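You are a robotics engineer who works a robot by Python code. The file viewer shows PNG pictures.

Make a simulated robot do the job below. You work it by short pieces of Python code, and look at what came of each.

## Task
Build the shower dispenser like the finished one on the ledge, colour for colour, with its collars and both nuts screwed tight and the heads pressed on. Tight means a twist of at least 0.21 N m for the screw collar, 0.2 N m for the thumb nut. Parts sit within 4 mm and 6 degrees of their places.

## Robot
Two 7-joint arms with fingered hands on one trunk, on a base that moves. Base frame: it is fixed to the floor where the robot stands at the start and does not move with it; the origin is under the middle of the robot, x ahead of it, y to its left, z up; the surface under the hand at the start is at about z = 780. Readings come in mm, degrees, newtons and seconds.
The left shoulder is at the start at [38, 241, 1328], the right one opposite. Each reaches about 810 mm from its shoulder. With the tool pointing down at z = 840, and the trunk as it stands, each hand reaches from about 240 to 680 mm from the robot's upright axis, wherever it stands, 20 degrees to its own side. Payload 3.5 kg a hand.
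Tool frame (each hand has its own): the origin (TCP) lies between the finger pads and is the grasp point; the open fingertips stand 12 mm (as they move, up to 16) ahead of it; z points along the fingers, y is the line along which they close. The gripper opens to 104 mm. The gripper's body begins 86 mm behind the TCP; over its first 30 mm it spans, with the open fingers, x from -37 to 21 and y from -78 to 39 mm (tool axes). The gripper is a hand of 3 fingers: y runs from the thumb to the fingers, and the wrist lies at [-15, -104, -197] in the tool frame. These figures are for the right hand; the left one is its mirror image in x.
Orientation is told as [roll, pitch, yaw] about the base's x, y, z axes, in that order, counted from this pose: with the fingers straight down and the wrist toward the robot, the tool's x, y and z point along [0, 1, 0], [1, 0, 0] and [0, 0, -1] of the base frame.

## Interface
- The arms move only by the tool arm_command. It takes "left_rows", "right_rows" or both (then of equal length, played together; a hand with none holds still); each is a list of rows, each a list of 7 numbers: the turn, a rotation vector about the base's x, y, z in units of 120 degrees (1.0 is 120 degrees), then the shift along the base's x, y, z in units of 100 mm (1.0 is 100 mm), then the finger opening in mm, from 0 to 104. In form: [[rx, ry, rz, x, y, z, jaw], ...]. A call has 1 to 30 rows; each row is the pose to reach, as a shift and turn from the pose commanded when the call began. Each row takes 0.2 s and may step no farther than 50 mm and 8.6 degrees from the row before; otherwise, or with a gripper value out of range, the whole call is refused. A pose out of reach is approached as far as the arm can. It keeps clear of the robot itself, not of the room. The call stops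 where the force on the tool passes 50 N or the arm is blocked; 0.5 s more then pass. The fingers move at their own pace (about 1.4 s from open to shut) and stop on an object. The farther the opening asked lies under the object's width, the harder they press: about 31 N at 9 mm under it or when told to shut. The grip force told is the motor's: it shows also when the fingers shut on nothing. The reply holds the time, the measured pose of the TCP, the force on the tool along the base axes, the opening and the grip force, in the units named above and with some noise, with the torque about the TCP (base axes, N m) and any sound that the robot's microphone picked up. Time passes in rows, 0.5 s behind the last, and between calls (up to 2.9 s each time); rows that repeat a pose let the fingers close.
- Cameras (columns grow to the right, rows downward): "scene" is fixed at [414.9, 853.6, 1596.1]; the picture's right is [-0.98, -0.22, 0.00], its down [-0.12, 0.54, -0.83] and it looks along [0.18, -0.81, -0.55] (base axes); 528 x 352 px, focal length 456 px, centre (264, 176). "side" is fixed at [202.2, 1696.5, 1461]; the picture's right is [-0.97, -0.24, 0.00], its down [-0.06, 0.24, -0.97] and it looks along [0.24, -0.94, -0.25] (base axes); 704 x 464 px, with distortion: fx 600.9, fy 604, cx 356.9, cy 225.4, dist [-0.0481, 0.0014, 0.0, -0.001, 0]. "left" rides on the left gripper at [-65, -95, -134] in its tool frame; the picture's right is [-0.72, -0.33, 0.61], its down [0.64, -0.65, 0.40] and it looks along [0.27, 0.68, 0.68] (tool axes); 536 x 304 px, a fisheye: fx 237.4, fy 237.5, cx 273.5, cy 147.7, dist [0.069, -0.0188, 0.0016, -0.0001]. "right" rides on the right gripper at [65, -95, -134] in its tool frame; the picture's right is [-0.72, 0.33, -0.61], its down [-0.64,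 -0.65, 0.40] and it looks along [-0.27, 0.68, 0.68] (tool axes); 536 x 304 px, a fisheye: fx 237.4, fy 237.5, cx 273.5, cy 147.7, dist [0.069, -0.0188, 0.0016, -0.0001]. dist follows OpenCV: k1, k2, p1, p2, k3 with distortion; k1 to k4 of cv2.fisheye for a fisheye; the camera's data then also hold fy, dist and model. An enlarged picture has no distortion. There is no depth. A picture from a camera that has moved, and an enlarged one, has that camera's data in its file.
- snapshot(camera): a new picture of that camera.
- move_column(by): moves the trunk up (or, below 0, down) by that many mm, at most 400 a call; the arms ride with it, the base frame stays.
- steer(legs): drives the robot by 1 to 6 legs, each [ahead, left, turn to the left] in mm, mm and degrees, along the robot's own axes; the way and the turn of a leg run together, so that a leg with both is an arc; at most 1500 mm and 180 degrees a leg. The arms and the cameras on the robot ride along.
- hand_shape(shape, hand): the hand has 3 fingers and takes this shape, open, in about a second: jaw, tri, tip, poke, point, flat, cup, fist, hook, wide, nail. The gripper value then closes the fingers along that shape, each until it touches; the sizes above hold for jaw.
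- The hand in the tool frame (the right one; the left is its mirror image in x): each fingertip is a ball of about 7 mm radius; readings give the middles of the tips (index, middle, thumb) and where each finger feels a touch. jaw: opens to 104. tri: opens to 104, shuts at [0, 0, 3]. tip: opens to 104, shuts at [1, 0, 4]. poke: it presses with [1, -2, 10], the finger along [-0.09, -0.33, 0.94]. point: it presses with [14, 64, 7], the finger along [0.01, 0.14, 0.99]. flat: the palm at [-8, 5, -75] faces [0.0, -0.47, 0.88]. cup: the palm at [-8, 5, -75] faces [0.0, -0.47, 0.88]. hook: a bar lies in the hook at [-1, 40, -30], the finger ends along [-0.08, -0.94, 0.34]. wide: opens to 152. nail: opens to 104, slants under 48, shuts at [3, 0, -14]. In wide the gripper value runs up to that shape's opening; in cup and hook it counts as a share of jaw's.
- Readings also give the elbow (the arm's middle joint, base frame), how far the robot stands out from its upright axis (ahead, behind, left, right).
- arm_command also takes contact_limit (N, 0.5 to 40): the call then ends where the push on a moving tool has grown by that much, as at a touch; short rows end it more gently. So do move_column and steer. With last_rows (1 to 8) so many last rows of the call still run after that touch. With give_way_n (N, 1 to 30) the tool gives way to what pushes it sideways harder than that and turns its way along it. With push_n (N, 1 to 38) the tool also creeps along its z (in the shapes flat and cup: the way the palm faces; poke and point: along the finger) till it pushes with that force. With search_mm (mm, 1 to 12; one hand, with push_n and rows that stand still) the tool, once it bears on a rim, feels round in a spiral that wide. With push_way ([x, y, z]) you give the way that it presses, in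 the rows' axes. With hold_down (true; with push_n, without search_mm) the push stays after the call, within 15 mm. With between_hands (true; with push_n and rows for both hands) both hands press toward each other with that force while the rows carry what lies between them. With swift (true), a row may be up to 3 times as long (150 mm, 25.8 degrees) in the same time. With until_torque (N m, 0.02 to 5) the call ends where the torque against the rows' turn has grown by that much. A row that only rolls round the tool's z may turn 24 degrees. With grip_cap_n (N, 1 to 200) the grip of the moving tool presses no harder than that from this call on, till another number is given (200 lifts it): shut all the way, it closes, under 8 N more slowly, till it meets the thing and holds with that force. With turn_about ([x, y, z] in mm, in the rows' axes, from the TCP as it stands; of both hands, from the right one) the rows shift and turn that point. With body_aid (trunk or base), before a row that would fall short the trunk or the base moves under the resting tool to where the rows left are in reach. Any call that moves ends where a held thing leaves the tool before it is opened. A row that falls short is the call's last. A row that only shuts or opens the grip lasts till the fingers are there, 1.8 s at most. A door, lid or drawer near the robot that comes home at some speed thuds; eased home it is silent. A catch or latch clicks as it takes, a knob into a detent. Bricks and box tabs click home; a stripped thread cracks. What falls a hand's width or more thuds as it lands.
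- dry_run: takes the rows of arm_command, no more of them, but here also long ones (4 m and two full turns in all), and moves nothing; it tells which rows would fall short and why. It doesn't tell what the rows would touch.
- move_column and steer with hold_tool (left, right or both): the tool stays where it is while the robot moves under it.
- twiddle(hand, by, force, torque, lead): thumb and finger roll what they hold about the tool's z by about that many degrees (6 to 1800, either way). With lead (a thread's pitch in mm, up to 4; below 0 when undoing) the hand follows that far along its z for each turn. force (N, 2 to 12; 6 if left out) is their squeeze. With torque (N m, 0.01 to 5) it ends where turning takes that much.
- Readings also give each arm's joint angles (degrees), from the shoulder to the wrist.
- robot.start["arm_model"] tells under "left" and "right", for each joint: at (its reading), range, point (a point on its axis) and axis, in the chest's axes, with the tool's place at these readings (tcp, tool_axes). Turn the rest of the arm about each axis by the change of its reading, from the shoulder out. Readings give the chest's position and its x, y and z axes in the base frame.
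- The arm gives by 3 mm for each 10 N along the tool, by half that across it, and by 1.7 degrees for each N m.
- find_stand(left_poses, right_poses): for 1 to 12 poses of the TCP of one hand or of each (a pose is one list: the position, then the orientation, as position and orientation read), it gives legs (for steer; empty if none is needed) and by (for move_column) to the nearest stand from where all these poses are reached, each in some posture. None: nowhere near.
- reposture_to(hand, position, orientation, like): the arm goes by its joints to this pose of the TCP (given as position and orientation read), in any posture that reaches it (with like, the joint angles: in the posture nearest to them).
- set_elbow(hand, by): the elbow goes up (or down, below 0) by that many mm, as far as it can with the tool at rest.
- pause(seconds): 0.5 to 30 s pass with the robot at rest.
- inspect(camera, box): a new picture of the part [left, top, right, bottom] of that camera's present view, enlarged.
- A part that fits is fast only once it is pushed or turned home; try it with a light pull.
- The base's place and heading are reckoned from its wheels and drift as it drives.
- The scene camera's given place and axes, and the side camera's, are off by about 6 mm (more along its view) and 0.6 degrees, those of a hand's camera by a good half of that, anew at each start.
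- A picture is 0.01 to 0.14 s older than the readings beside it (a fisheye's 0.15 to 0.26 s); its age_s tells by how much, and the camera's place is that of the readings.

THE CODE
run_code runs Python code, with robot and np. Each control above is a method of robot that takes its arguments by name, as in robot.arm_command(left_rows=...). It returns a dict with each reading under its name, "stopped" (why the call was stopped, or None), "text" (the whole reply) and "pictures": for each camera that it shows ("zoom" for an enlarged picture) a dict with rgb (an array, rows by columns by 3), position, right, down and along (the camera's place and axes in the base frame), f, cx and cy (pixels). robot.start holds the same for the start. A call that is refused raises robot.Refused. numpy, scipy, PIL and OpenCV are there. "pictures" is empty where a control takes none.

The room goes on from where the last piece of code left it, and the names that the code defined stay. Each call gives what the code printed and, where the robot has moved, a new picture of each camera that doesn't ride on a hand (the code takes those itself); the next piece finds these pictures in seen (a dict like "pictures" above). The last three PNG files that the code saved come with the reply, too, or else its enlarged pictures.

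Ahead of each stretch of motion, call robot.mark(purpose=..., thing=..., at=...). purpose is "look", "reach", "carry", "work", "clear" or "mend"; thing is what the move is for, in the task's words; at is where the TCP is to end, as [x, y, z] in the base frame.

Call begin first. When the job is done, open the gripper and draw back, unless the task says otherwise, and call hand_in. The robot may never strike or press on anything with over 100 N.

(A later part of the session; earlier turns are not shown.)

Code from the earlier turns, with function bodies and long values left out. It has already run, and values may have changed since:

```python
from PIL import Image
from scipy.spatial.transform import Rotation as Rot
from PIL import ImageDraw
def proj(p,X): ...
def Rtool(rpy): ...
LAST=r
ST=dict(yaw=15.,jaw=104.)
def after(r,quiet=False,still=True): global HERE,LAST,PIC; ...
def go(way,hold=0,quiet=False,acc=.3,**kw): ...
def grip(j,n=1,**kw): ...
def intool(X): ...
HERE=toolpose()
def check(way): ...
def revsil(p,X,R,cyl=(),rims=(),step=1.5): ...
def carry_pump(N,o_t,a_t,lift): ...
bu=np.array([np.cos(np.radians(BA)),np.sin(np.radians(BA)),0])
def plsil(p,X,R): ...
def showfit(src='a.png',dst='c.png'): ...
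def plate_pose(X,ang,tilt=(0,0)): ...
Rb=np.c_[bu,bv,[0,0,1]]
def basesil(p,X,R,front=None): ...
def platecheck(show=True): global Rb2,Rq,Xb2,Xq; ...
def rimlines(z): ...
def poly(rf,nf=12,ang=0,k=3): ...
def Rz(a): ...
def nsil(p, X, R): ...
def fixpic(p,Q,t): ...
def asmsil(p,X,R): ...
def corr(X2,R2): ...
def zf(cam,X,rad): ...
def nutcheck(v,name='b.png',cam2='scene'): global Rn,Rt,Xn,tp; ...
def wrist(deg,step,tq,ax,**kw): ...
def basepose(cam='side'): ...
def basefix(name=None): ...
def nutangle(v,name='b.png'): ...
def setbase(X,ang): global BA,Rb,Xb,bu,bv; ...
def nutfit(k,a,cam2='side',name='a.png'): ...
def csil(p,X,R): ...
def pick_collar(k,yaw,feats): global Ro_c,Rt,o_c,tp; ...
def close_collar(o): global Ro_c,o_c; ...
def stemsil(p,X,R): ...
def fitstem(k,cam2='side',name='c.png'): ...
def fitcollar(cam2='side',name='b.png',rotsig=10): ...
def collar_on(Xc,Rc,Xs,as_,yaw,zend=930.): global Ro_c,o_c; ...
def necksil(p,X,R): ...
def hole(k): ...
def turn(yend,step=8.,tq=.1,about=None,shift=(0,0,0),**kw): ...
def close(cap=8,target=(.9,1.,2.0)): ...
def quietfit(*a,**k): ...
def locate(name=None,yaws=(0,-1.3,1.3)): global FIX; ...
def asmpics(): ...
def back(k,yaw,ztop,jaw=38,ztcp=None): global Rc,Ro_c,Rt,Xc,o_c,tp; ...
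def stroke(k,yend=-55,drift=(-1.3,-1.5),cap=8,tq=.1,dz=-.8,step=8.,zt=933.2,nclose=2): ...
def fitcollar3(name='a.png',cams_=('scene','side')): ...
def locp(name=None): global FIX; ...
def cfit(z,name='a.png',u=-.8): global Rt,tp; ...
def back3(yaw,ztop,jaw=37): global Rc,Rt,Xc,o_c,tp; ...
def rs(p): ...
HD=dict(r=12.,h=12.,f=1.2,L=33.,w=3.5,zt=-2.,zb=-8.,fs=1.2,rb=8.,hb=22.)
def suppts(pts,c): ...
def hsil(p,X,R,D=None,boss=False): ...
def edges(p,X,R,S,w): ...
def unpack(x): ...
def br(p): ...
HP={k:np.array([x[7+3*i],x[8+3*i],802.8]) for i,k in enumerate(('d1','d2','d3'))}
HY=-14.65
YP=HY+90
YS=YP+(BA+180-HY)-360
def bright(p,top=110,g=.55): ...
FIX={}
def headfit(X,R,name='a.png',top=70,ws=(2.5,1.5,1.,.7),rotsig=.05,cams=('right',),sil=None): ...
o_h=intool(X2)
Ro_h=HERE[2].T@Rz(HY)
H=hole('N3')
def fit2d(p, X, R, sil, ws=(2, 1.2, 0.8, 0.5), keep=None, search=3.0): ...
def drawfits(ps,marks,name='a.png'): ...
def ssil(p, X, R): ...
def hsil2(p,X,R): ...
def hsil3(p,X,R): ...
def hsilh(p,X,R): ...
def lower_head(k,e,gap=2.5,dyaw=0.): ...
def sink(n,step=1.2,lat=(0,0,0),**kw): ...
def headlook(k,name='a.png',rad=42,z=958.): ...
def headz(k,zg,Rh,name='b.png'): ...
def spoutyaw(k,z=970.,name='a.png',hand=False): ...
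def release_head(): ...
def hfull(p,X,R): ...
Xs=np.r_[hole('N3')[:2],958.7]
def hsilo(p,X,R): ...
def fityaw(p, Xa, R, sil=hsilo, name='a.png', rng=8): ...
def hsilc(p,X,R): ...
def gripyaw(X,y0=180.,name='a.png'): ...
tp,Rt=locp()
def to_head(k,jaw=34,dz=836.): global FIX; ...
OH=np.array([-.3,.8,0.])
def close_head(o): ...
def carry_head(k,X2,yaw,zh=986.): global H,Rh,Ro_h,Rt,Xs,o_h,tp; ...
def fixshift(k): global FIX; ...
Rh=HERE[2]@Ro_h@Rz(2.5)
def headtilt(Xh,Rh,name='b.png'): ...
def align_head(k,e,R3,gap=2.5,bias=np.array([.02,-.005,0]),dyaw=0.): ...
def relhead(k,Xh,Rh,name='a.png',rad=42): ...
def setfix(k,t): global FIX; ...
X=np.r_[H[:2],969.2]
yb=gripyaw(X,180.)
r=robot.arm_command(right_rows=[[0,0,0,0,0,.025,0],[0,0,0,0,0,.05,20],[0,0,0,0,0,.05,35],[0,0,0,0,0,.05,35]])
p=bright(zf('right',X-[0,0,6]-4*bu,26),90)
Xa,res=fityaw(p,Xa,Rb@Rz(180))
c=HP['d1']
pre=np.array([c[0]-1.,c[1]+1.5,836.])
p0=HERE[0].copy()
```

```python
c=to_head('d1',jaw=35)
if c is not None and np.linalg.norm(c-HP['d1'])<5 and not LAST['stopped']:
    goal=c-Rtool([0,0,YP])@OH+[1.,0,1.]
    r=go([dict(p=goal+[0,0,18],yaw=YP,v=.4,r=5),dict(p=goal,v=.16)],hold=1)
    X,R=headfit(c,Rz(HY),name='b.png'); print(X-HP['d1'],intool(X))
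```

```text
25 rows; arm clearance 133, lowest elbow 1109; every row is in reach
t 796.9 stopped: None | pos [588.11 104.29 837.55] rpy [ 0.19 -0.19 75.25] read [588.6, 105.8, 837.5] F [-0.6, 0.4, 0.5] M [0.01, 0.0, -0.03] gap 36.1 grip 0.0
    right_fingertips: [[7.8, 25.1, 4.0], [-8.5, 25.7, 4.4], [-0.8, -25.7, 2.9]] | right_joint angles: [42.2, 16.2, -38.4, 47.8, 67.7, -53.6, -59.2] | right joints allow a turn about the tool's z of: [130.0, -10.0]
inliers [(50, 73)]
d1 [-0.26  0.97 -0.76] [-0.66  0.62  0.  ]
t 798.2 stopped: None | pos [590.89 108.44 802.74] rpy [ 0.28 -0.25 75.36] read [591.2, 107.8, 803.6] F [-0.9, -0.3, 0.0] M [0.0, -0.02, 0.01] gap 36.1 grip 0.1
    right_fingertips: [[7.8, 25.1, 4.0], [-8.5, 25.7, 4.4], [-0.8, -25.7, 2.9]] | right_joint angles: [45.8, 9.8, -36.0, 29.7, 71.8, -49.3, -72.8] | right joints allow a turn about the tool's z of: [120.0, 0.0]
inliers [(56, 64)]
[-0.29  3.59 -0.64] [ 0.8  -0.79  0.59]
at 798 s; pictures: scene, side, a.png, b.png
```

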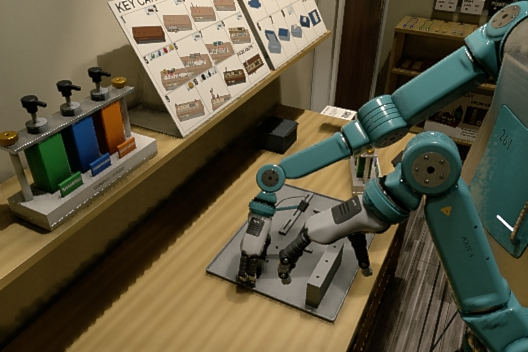

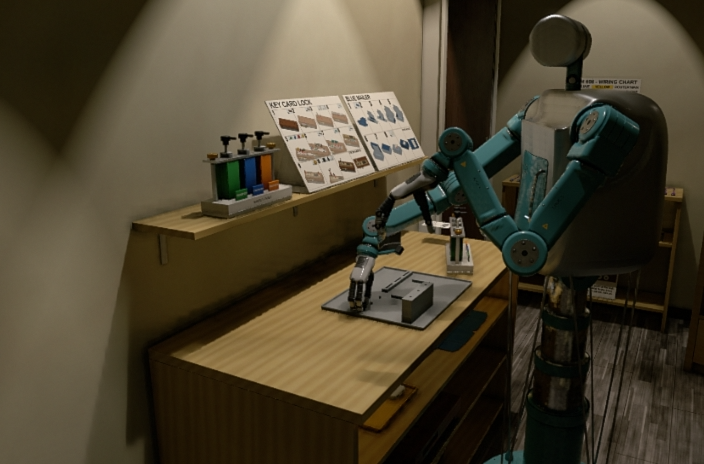

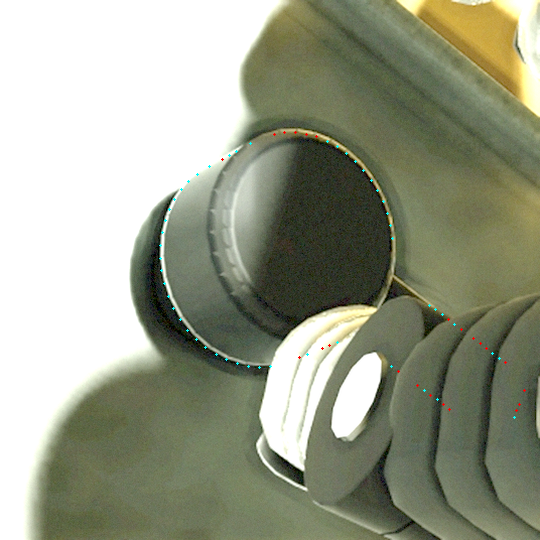

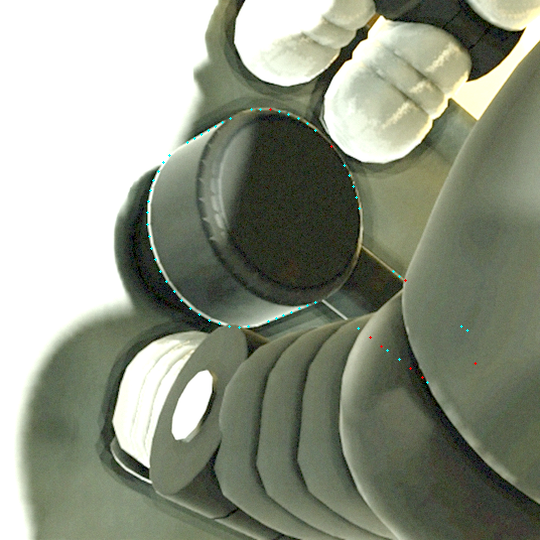

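```python
X2=close_head(OH+(intool(X)-OH)*.6)
```

```text
t 800.1 stopped: None | pos [590.25 105.28 803.34] rpy [ 0.19 -0.13 75.34] read [590.7, 105.7, 802.6] F [-0.2, -1.4, -0.1] M [-0.04, -0.03, -0.01] gap 19.8 grip 5.7
    right_mean force: [-0.12, -0.43, 0.09] | right_fingertips: [[7.8, 17.5, 3.2], [-8.1, 15.0, 2.4], [0.3, -15.9, 3.5]] | right_touch: [[6.3, 12.1, 3.2], [-5.8, 11.3, 3.0], [1.2, -10.8, 2.9]] | right_joint angles: [45.3, 10.2, -36.1, 30.5, 71.7, -49.3, -72.4] | right joints allow a turn about the tool's z of: [120.0, 0.0]
inliers [(46, 51)]
[ 0.9   1.59 -1.06] [  0.65  -0.32 -16.79]
at 800 s; pictures: scene, side, a.png
```

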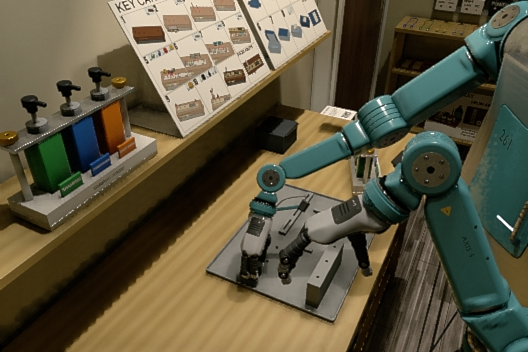

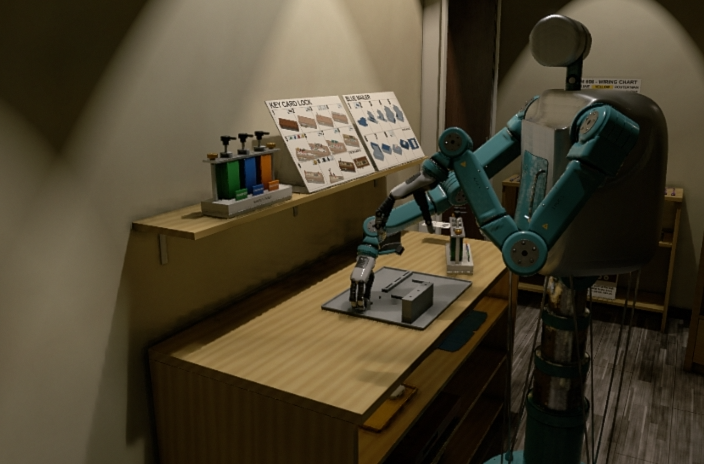

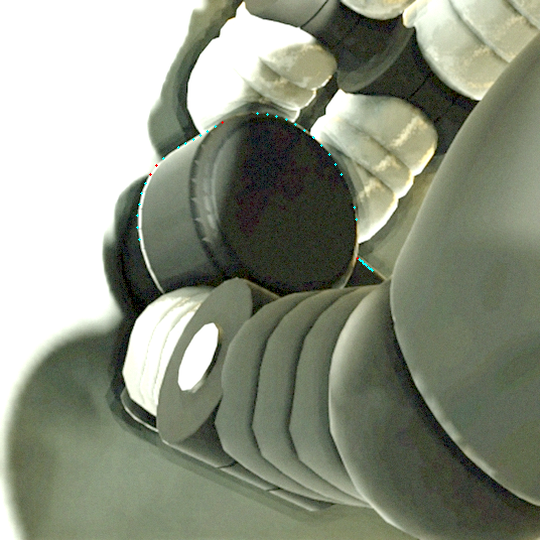

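```python
def carry_head(k,X2,yaw,zh=987.,top=1005.):
    global o_h,Ro_h,H,tp,Rt,Rh,Xs
    o_h=intool(X2); Ro_h=HERE[2].T@Rz(HY); H=hole(k); Xs=np.r_[H[:2],958.7]
    hov=np.array([H[0],H[1],zh])-Rtool([0,0,yaw])@o_h-np.array([0.,0.,0.]); p0=HERE[0].copy()
    way=[dict(p=p0+[0,0,45],yaw=YP,v=.45,r=18),dict(p=[530,-110,970],yaw=15,v=1,r=70),dict(p=[H[0]+70,H[1]+5,top],yaw=-68,v=1,r=40),dict(p=hov+[0,0,12],yaw=yaw,v=.6,r=8),dict(p=hov,v=.3)]
    if not check(way): return None
    robot.mark(purpose='carry',thing='head',at=[float(H[0]),float(H[1]),969.])
    return go(way,hold=1)
r=carry_head('N1',X2,YS-1.)
if r is not None:
    tp,Rt=locp(); fixshift('N1'); print(HERE[0]+HERE[2]@o_h+FIX['right'][0]@Xs+FIX['right'][1]-2*Xs)
    ps=headlook('N1',z=970.)
```

```text
25 rows; arm clearance 135, lowest elbow 1110; every row is in reach
t 805.5 stopped: None | pos [ 361.57 -351.    985.6 ] rpy [ -0.2    0.1  -83.46] read [361.0, -348.8, 985.7] F [0.3, 0.5, 0.2] M [0.02, -0.02, 0.01] gap 17.8 grip 8.5
    right_fingertips: [[8.8, 16.4, 3.8], [-8.1, 15.0, 2.4], [0.3, -15.9, 3.5]] | right_touch: [[6.2, 12.4, 2.9], [-6.0, 10.0, 2.7], [0.7, -9.3, 3.5]] | right_joint angles: [-26.0, 30.7, 32.1, 130.9, 3.2, -111.6, 82.5] | right joints allow a turn about the tool's z of: [0.0, -280.0]
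locp [222 249] true TCP minus told [1.44 4.34 5.78] turn [ 0.05  0.07 -0.22]
shift [0.06 2.07 2.2 ] 0.73
[ 0.96  1.18 30.15]
at 805 s; pictures: scene, side, a.png
```

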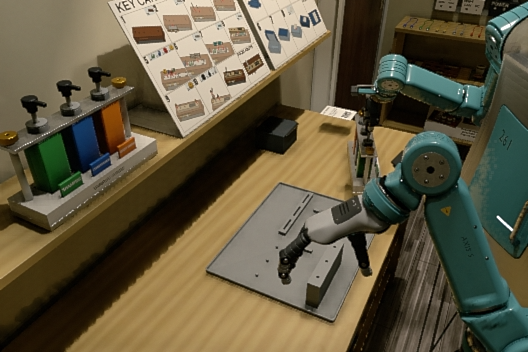

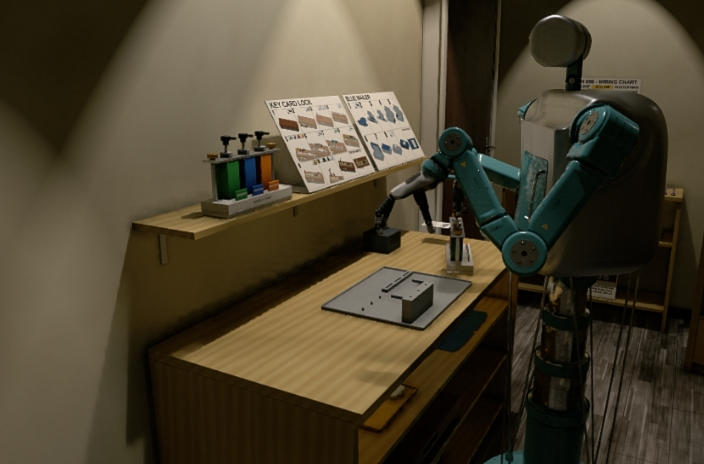

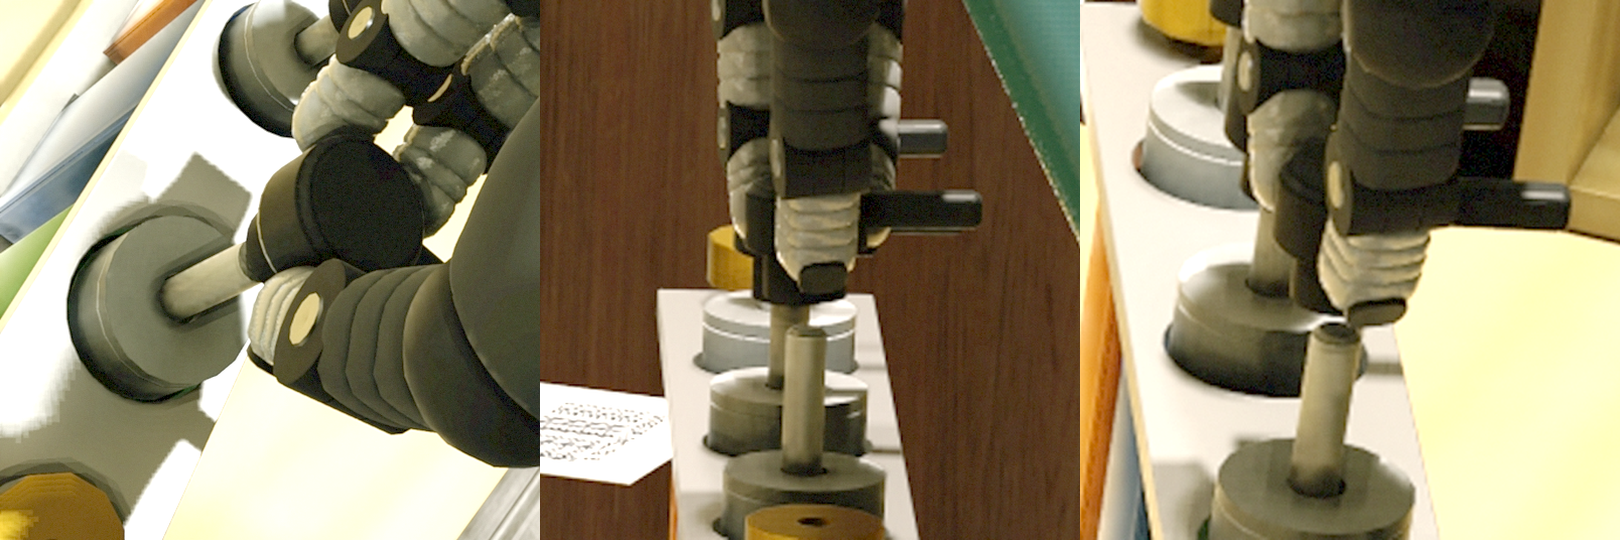

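```python
Xh=Xs+np.array([.3,.3,28.5]); Rh=Rb@Rz(180)
R3=headtilt(Xh,Rh)
e,ps=relhead('N1',Xh,R3); print('mouth',(e-HD['hb']*R3[:,2])@Rb)
ya=gripyaw(Xs+e,180.,'c.png')
```

```text
inliers [(50, 56)]
head axes vs base [ -1.02  -1.51 175.73] axis [ 0.02 -0.02  1.  ]
stem [-0.07  0.08] 0.66 head [-0.09 -0.35] 0.82
stem [0.02 0.39] 0.92 head [-0.61  0.88] 0.73
  res [-0.37  0.4   0.48 -0.27] head origin minus stem top (u,v,z) [ 0.46 -0.25 28.15]
stem [-0.18  0.43] 0.81 head [-0.68  0.73] 0.83
  res [-0.45  0.49  0.38 -0.21  0.19 -0.13] head origin minus stem top (u,v,z) [ 0.57 -0.23 28.1 ]
mouth [0.04 0.18 7.01]
spout direction 177.25 6.11
at 805 s; pictures: b.png, a.png, c.png
```

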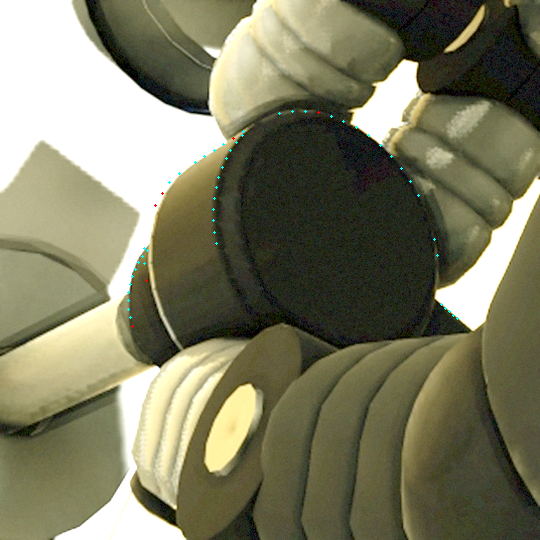

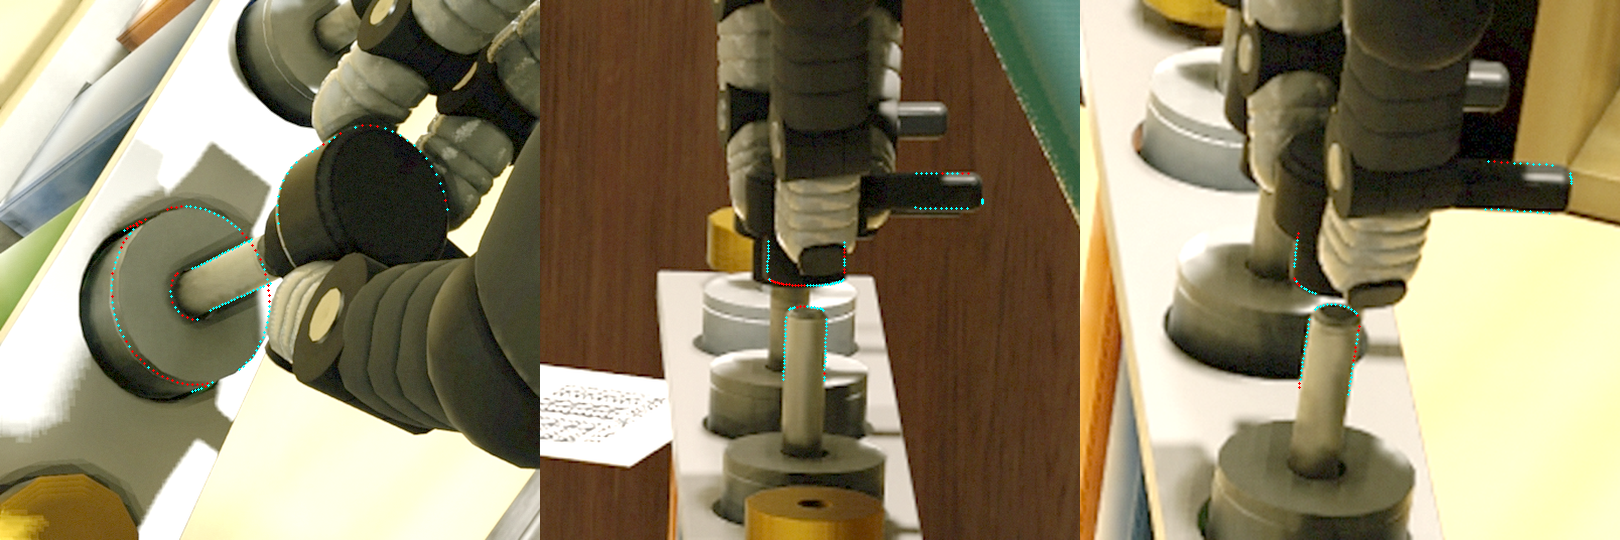

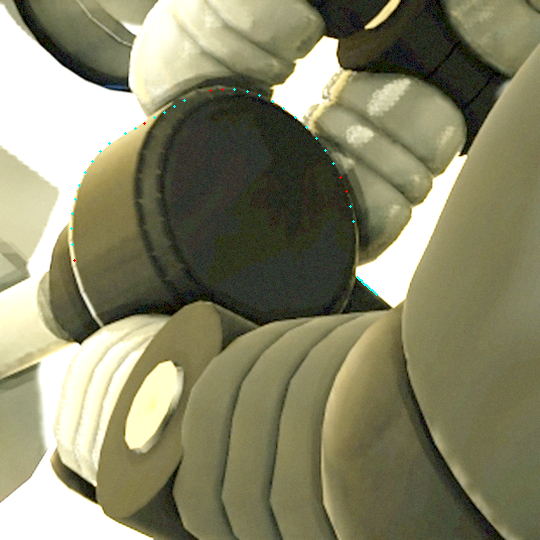

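```python
def align_head(k,e,R3,gap=2.5,bias=np.array([.02,-.01,0]),dyaw=0.):
    mouth=e-HD['hb']*R3[:,2]; a=R3[:,2]-Rb@bias; w=np.degrees(np.cross(a,[0,0,1.])); w*=(np.linalg.norm(w)>1.); w[2]=dyaw
    d=-mouth+[0,0,gap]; ab=(HERE[2]@o_h-HD['hb']*R3[:,2]); n=3
    rows=[[*(w/120*min(1,(i+1)/n)),*(d*min(1,(i+1)/n)/100),0] for i in range(n+1)]
    r=robot.arm_command(right_rows=rows,turn_about=[float(x) for x in ab]); after(r)
    Q=Rot.from_rotvec(w,degrees=True).as_matrix(); R4=Q@R3
    fixshift(k); e,ps=relhead(k,Xs+[0,0,gap]+HD['hb']*R4[:,2],R4); print('mouth',(e-HD['hb']*R4[:,2])@Rb); return e,R4
e,R3=align_head('N1',e,R3,dyaw=2.5)
ya=gripyaw(Xs+e,180.,'c.png')
```

```text
t 806.4 stopped: None | pos [ 360.63 -349.75  980.49] rpy [ -0.22   0.05 -81.2 ] read [360.8, -348.7, 980.9] F [0.6, 0.3, -0.7] M [0.02, 0.0, 0.0] gap 17.8 grip 8.1
    right_fingertips: [[8.8, 16.4, 3.8], [-8.1, 15.0, 2.4], [0.3, -15.9, 3.5]] | right_touch: [[5.7, 11.7, 3.8], [-6.1, 9.3, 3.3], [0.9, -10.1, 2.8]] | right_joint angles: [-27.4, 30.4, 32.3, 130.9, 3.5, -109.1, 81.4] | right joints allow a turn about the tool's z of: [10.0, -280.0]
shift [1.92 3.3  2.2 ] 0.68
stem [0.18 0.69] 0.65 head [0.42 2.01] 0.82
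stem [0.02 0.39] 0.94 head [-0.23  0.24] 0.67
  res [ 0.21 -0.21 -0.26  0.14] head origin minus stem top (u,v,z) [ 1.14  1.46 24.03]
stem [-0.18  0.43] 0.69 head [-0.22  0.28] 0.89
  res [ 0.26 -0.41 -0.19 -0.09 -0.17  0.4 ] head origin minus stem top (u,v,z) [ 1.07  1.43 24.26]
mouth [0.52 1.82 3.17]
spout direction 179.5 6.12
at 806 s; pictures: scene, side, a.png, c.png
```

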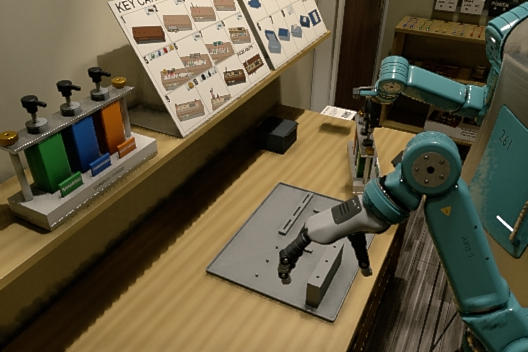

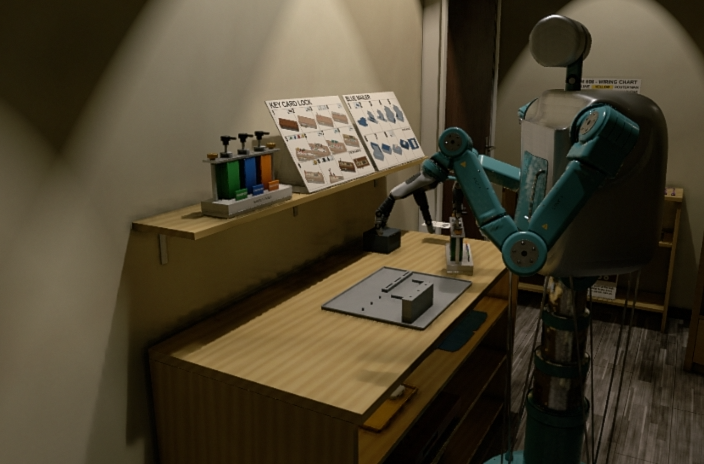

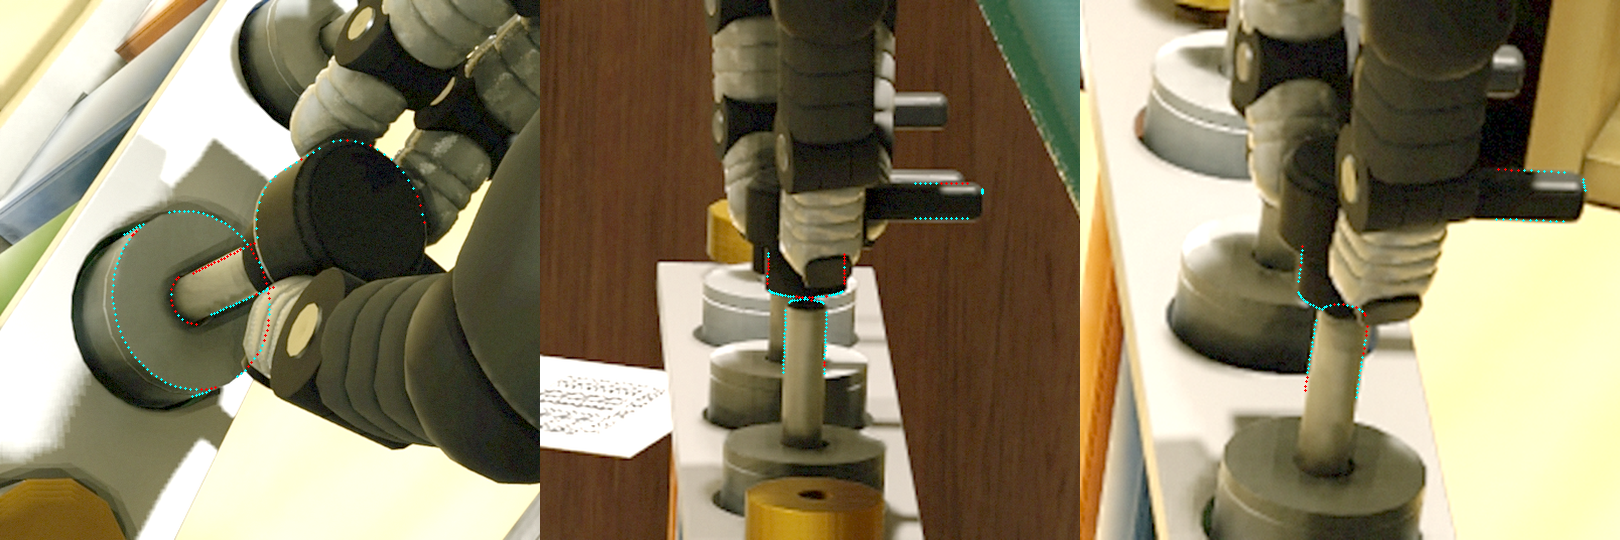

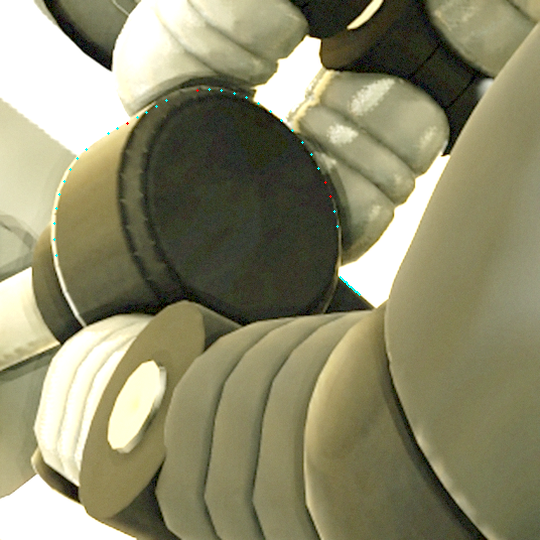

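```python
p=bright(zf('right',Xs-[0,0,10],30),130)
o=[]
for nm,sil in (('stem+hole',lambda p,X,R:revsil(p,X,R,[(-26,-8,3.95)],[(-29,4.7,'near')],step=.6)),('collar',lambda p,X,R:(lambda S:S[S[:,0]>-8])(revsil(p,X,R,[],[(-29,15.95,'all')],step=.8)))):
    s,B,m=fit2d(p,Xs,np.eye(3),sil,search=1.6); print(nm,(s-Xs)@B,m[1].mean()); o.append(m)
h,Bh,m2=fit2d(p,Xs+e,R3,hsilh,search=2.); print('head',(h-Xs-e)@Bh,B.T@Rb)
im=Image.fromarray(p['rgb'].astype(np.uint8)).resize((1072,1072),Image.LANCZOS); d=ImageDraw.Draw(im); k=1072/p['rgb'].shape[0]
for (P,inl),col in zip(o+[m2],((0,255,255),(255,0,255),(0,255,0))):
    for (u,v) in proj(p,P)*k: d.ellipse([u-1.5,v-1.5,u+1.5,v+1.5],fill=col)
im.save('a.png')
```

```text
stem+hole [-0.07  1.36] 0.9146341463414634
collar [0.2  0.65] 0.8214285714285714
head [-0.09  1.38] [[-0.85  0.53  0.  ]
 [ 0.42  0.67 -0.61]]
at 806 s; pictures: a.png
```

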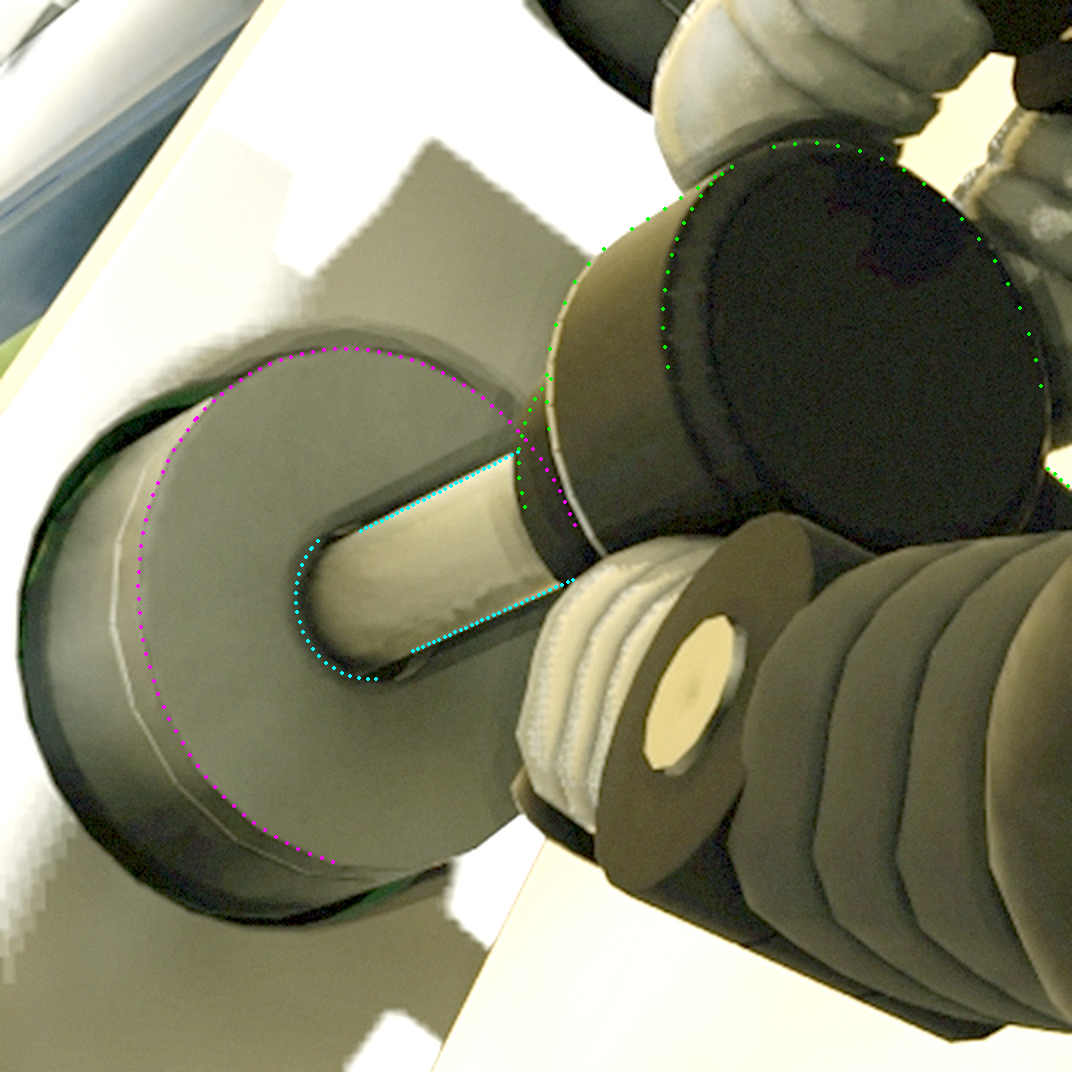

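```python
lat=Rb@np.array([-.35,-1.35,0]); z0=LAST['right_position'][2]
rows=[[0,0,0,*((lat+[0,0,-dz])/100),0] for dz in (.4,1.2,2.4,3.6,4.8,6.,7.2,8.4,9.6,10.8,12.)]
r=robot.arm_command(right_rows=rows,contact_limit=3); after(r); print('sank',z0-r['right_position'][2])
ps=headlook('N1'); z1=headz('N1',976.5,R3)
```

```text
t 808.6 stopped: stopped in row 8 (right hand): the force on the tool changed by as much as was asked; the commanded pose now lies on the row's line, as far along as the tool got | pos [ 361.04 -352.48  974.67] rpy [ -0.18   0.11 -81.22] read [360.1, -351.6, 976.3] F [-0.6, 0.5, -1.8] M [0.03, -0.01, -0.04] gap 17.8 grip 8.3
    right_fingertips: [[9.0, 16.3, 3.7], [-7.8, 15.5, 3.0], [-0.9, -16.1, 2.7]] | right_touch: [[6.1, 11.8, 3.1], [-5.1, 9.8, 2.8], [0.4, -11.0, 2.8]] | right_joint angles: [-28.3, 30.7, 32.0, 130.2, 3.9, -107.9, 82.3] | right joints allow a turn about the tool's z of: [10.0, -280.0] | stopped in row 8 (right hand): the force on the tool changed by as much as was asked; the commanded pose now lies on the row's line, as far along as the tool got
sank 4.600000000000023
collar [ 0.21 -0.04] head [-0.43 -0.23] 0.74 origin z 977.0, top 978.7
at 809 s; pictures: scene, side, a.png, b.png
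```

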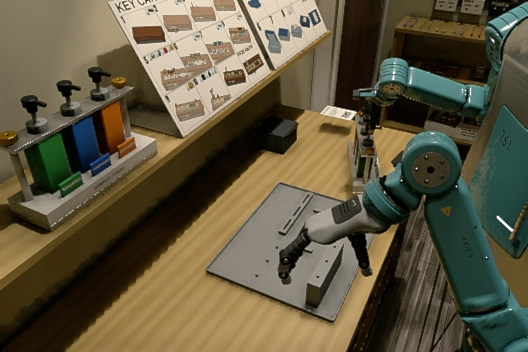

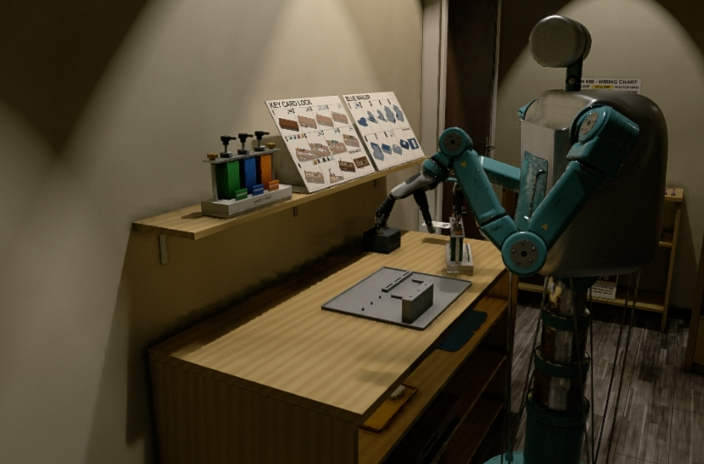

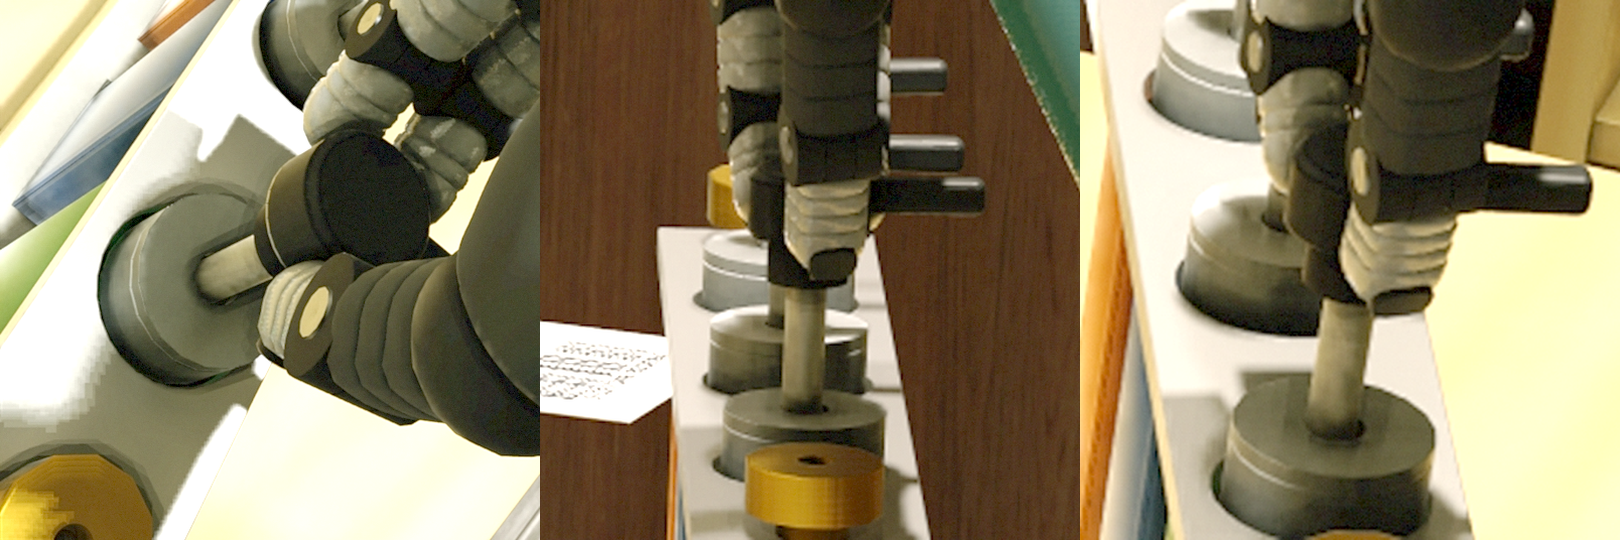

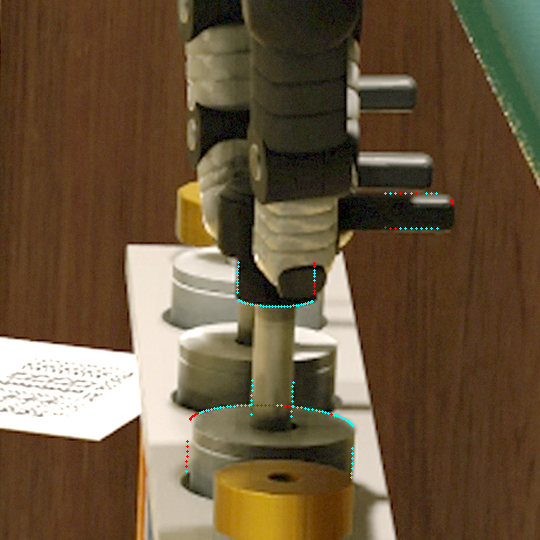

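```python
robot.mark(purpose='work',thing='head',at=[float(H[0]),float(H[1]),968.])
X=np.r_[H[:2],976.8]
r=grip(0,2,grip_cap_n=20)
setfix('N1',[1.,3.2,2.2])
yb=gripyaw(X,180.); R3=headtilt(X,Rb@Rz(yb),'c.png')
```

```text
t 809.1 stopped: None | pos [ 361.18 -352.56  974.65] rpy [ -0.16   0.11 -81.23] read [360.2, -351.5, 976.4] F [0.2, 0.0, -0.5] M [0.04, -0.01, 0.01] gap 17.3 grip 14.2
    right_mean force: [0.38, -0.08, -0.52] | right_fingertips: [[8.8, 15.9, 3.8], [-8.9, 14.3, 3.6], [0.5, -14.8, 2.4]] | right_touch: [[6.1, 12.4, 3.1], [-6.2, 10.3, 2.9], [0.4, -9.6, 2.3]] | right_joint angles: [-28.2, 30.7, 32.0, 130.2, 3.9, -107.9, 82.4] | right joints allow a turn about the tool's z of: [10.0, -280.0]
spout direction 179.25 4.66
inliers [(47, 53)]
head axes vs base [  0.37  -2.42 174.91] axis [0.04 0.   1.  ]
at 809 s; pictures: scene, side, a.png, c.png
```

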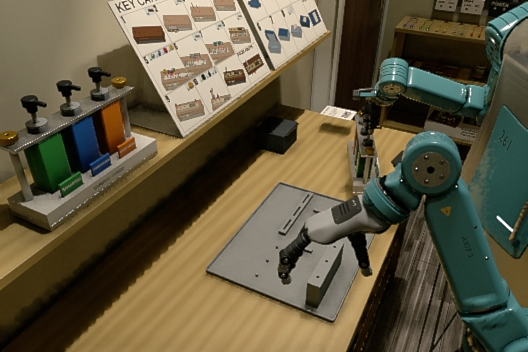

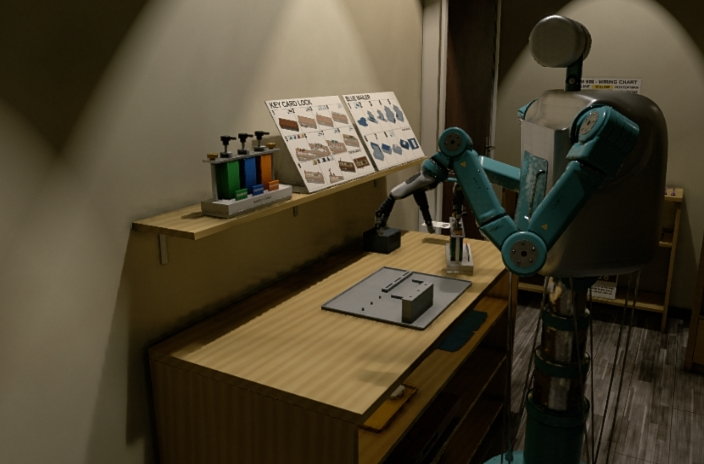

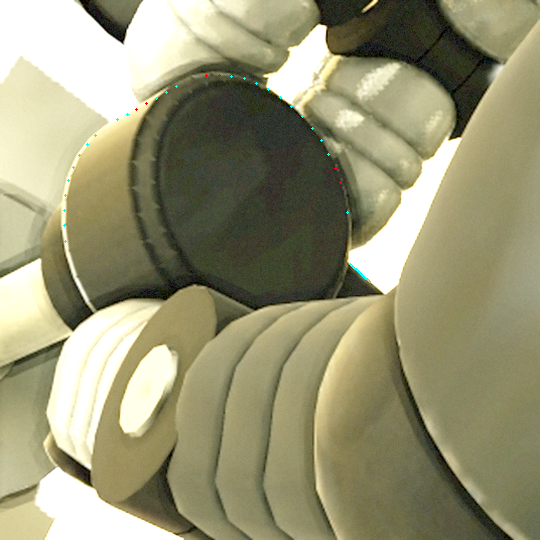

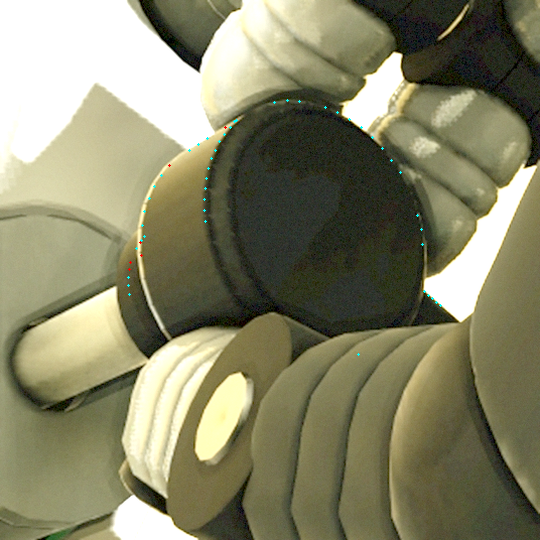

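```python
r=sink(11,1.3,contact_limit=14)
z2=headz('N1',970,Rb@Rz(180))
X=np.r_[H[:2],969.2]; yb=gripyaw(X,180.)
```

```text
t 811.8 stopped: None | pos [ 360.3  -351.88  965.63] rpy [  0.08  -0.16 -81.24] read [361.6, -351.0, 966.6] F [-0.4, 0.9, 11.2] M [-0.02, -0.01, 0.0] gap 17.2 grip 20.1
    right_fingertips: [[7.4, 15.7, 3.6], [-10.4, 12.4, 3.1], [0.5, -14.8, 2.4]] | right_touch: [[6.1, 11.2, 4.0], [-7.2, 10.7, 2.5], [0.2, -10.1, 2.8]] | right_joint angles: [-28.4, 29.9, 31.1, 129.0, 2.7, -105.9, 82.8] | right joints allow a turn about the tool's z of: [10.0, -280.0] | heard: snap
sank 9.799999999999955
collar [0.08 0.03] head [-0.37  0.6 ] 0.72 origin z 969.7, top 971.4
spout direction 176.25 5.15
at 812 s; pictures: scene, side, b.png, a.png
```

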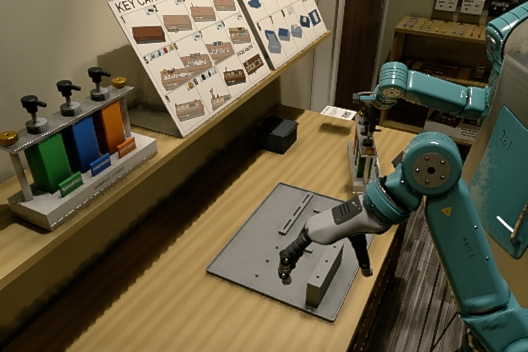

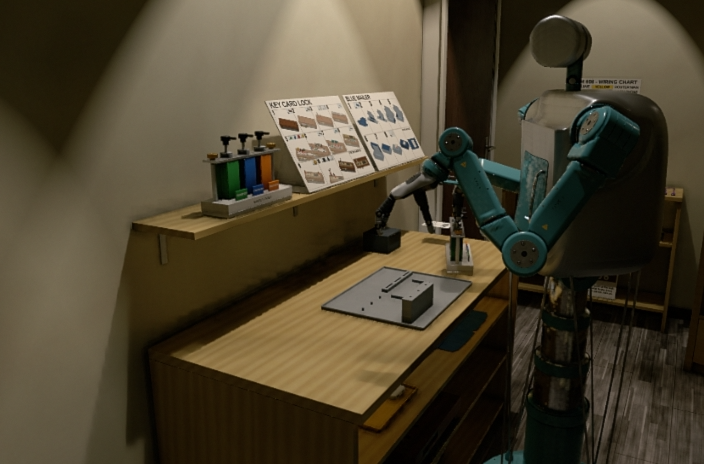

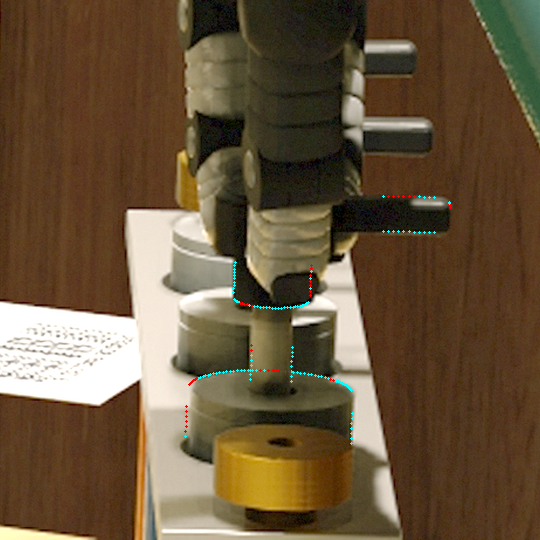

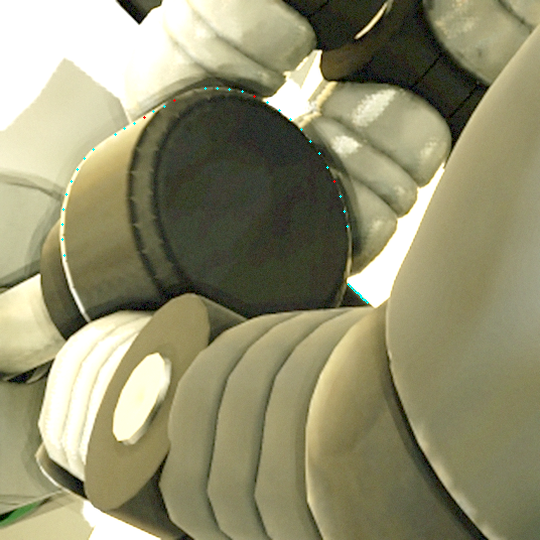

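```python
r=turn(HERE[1][2]+4.,step=1.,tq=.09,about=HERE[2]@OH,shift=(0,0,3.5))
tp,Rt=locp(); yb=gripyaw(X,179.)
```

```text
turned -4 F [0.7, -0.3, 7.2] Mz -0.01 z 966.9 grip 20.1 tips [[7.4, 15.7, 3.6], [-10.1, 13.8, 2.8], [0.5, -14.8, 2.4]] None
locp [230 260] true TCP minus told [0.1  2.79 1.99] turn [ 0.22  0.04 -0.99]
spout direction 178.25 5.46
at 813 s; pictures: scene, side, a.png
```

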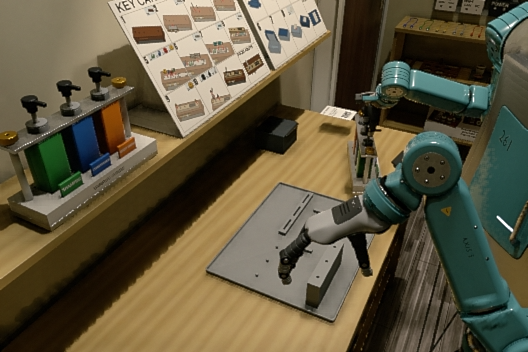

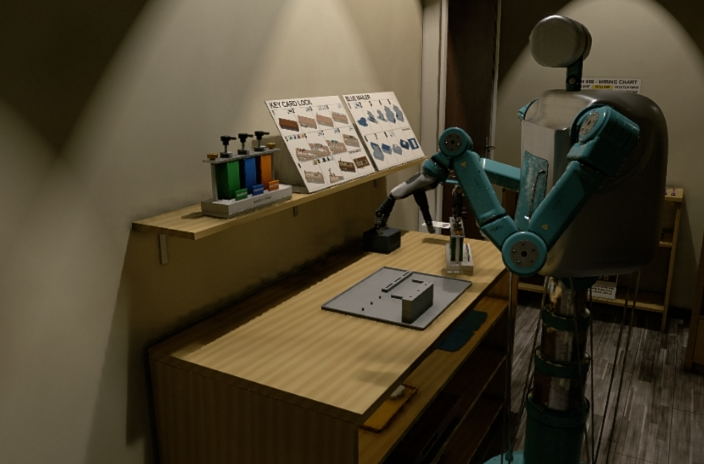

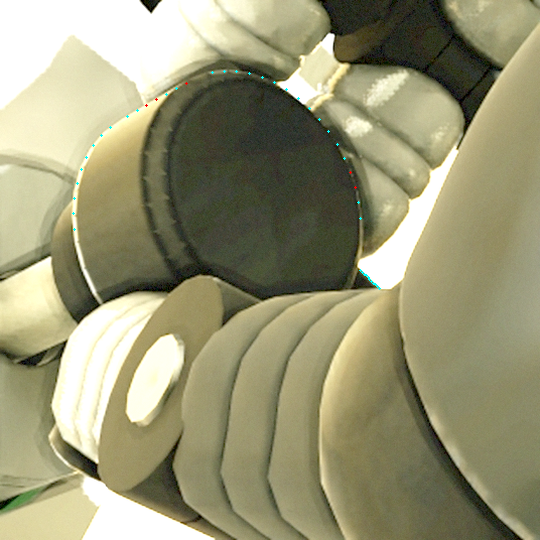

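```python
end=np.array([400.,-330.,1085.])
robot.mark(purpose='clear',thing='head',at=[float(v) for v in end])
r=robot.arm_command(right_rows=[[0,0,0,0,0,.02,0],[0,0,0,0,0,.035,20],[0,0,0,0,0,.035,37],[0,0,0,0,0,.035,37]]); ST['jaw']=37.; after(r)
tp,Rt=locp()
p=bright(zf('right',X-[0,0,6]-4*bu,26),90)
Xa,_,_=fit2d(p,X,Rb@Rz(179),hsilo); Xa,res=fityaw(p,Xa,Rb@Rz(179)); print([179+a for a,_ in res])
p0=HERE[0].copy()
way=[dict(p=p0+[4,0,38],yaw=HERE[1][2]+2,v=.5,r=14),dict(p=[415,-365,1040],yaw=-45,jaw=70,v=1,r=30),dict(p=end,yaw=0,jaw=104,v=1)]
print(check(way))
Rt_=Rtool([0,0,0]); print('cam',end+Rt_@np.array([65,-95,-134]),'looks',Rt_@np.array([-.27,.68,.68]))
```

```text
t 814.2 stopped: None | pos [ 361.02 -352.49  968.65] rpy [ -0.09   0.18 -77.04] read [360.7, -350.9, 967.4] F [0.6, -0.2, 0.6] M [-0.01, 0.01, 0.01] gap 36.9 grip 0.0
    right_mean force: [0.18, 0.19, 0.3] | right_fingertips: [[9.3, 26.1, 4.1], [-8.8, 25.0, 2.6], [0.1, -26.2, 3.4]] | right_joint angles: [-30.5, 30.1, 32.3, 130.0, 4.4, -103.2, 80.1] | right joints allow a turn about the tool's z of: [10.0, -270.0]
locp [228 248] true TCP minus told [0.37 2.66 0.35] turn [ 0.39  0.04 -0.4 ]
[np.float64(180.75), np.float64(181.0)]
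13 rows; arm clearance 180, lowest elbow 1110; every row is in reach
True
cam [ 305. -265. 1219.] looks [ 0.68 -0.27 -0.68]
at 814 s; pictures: scene, side, a.png
```

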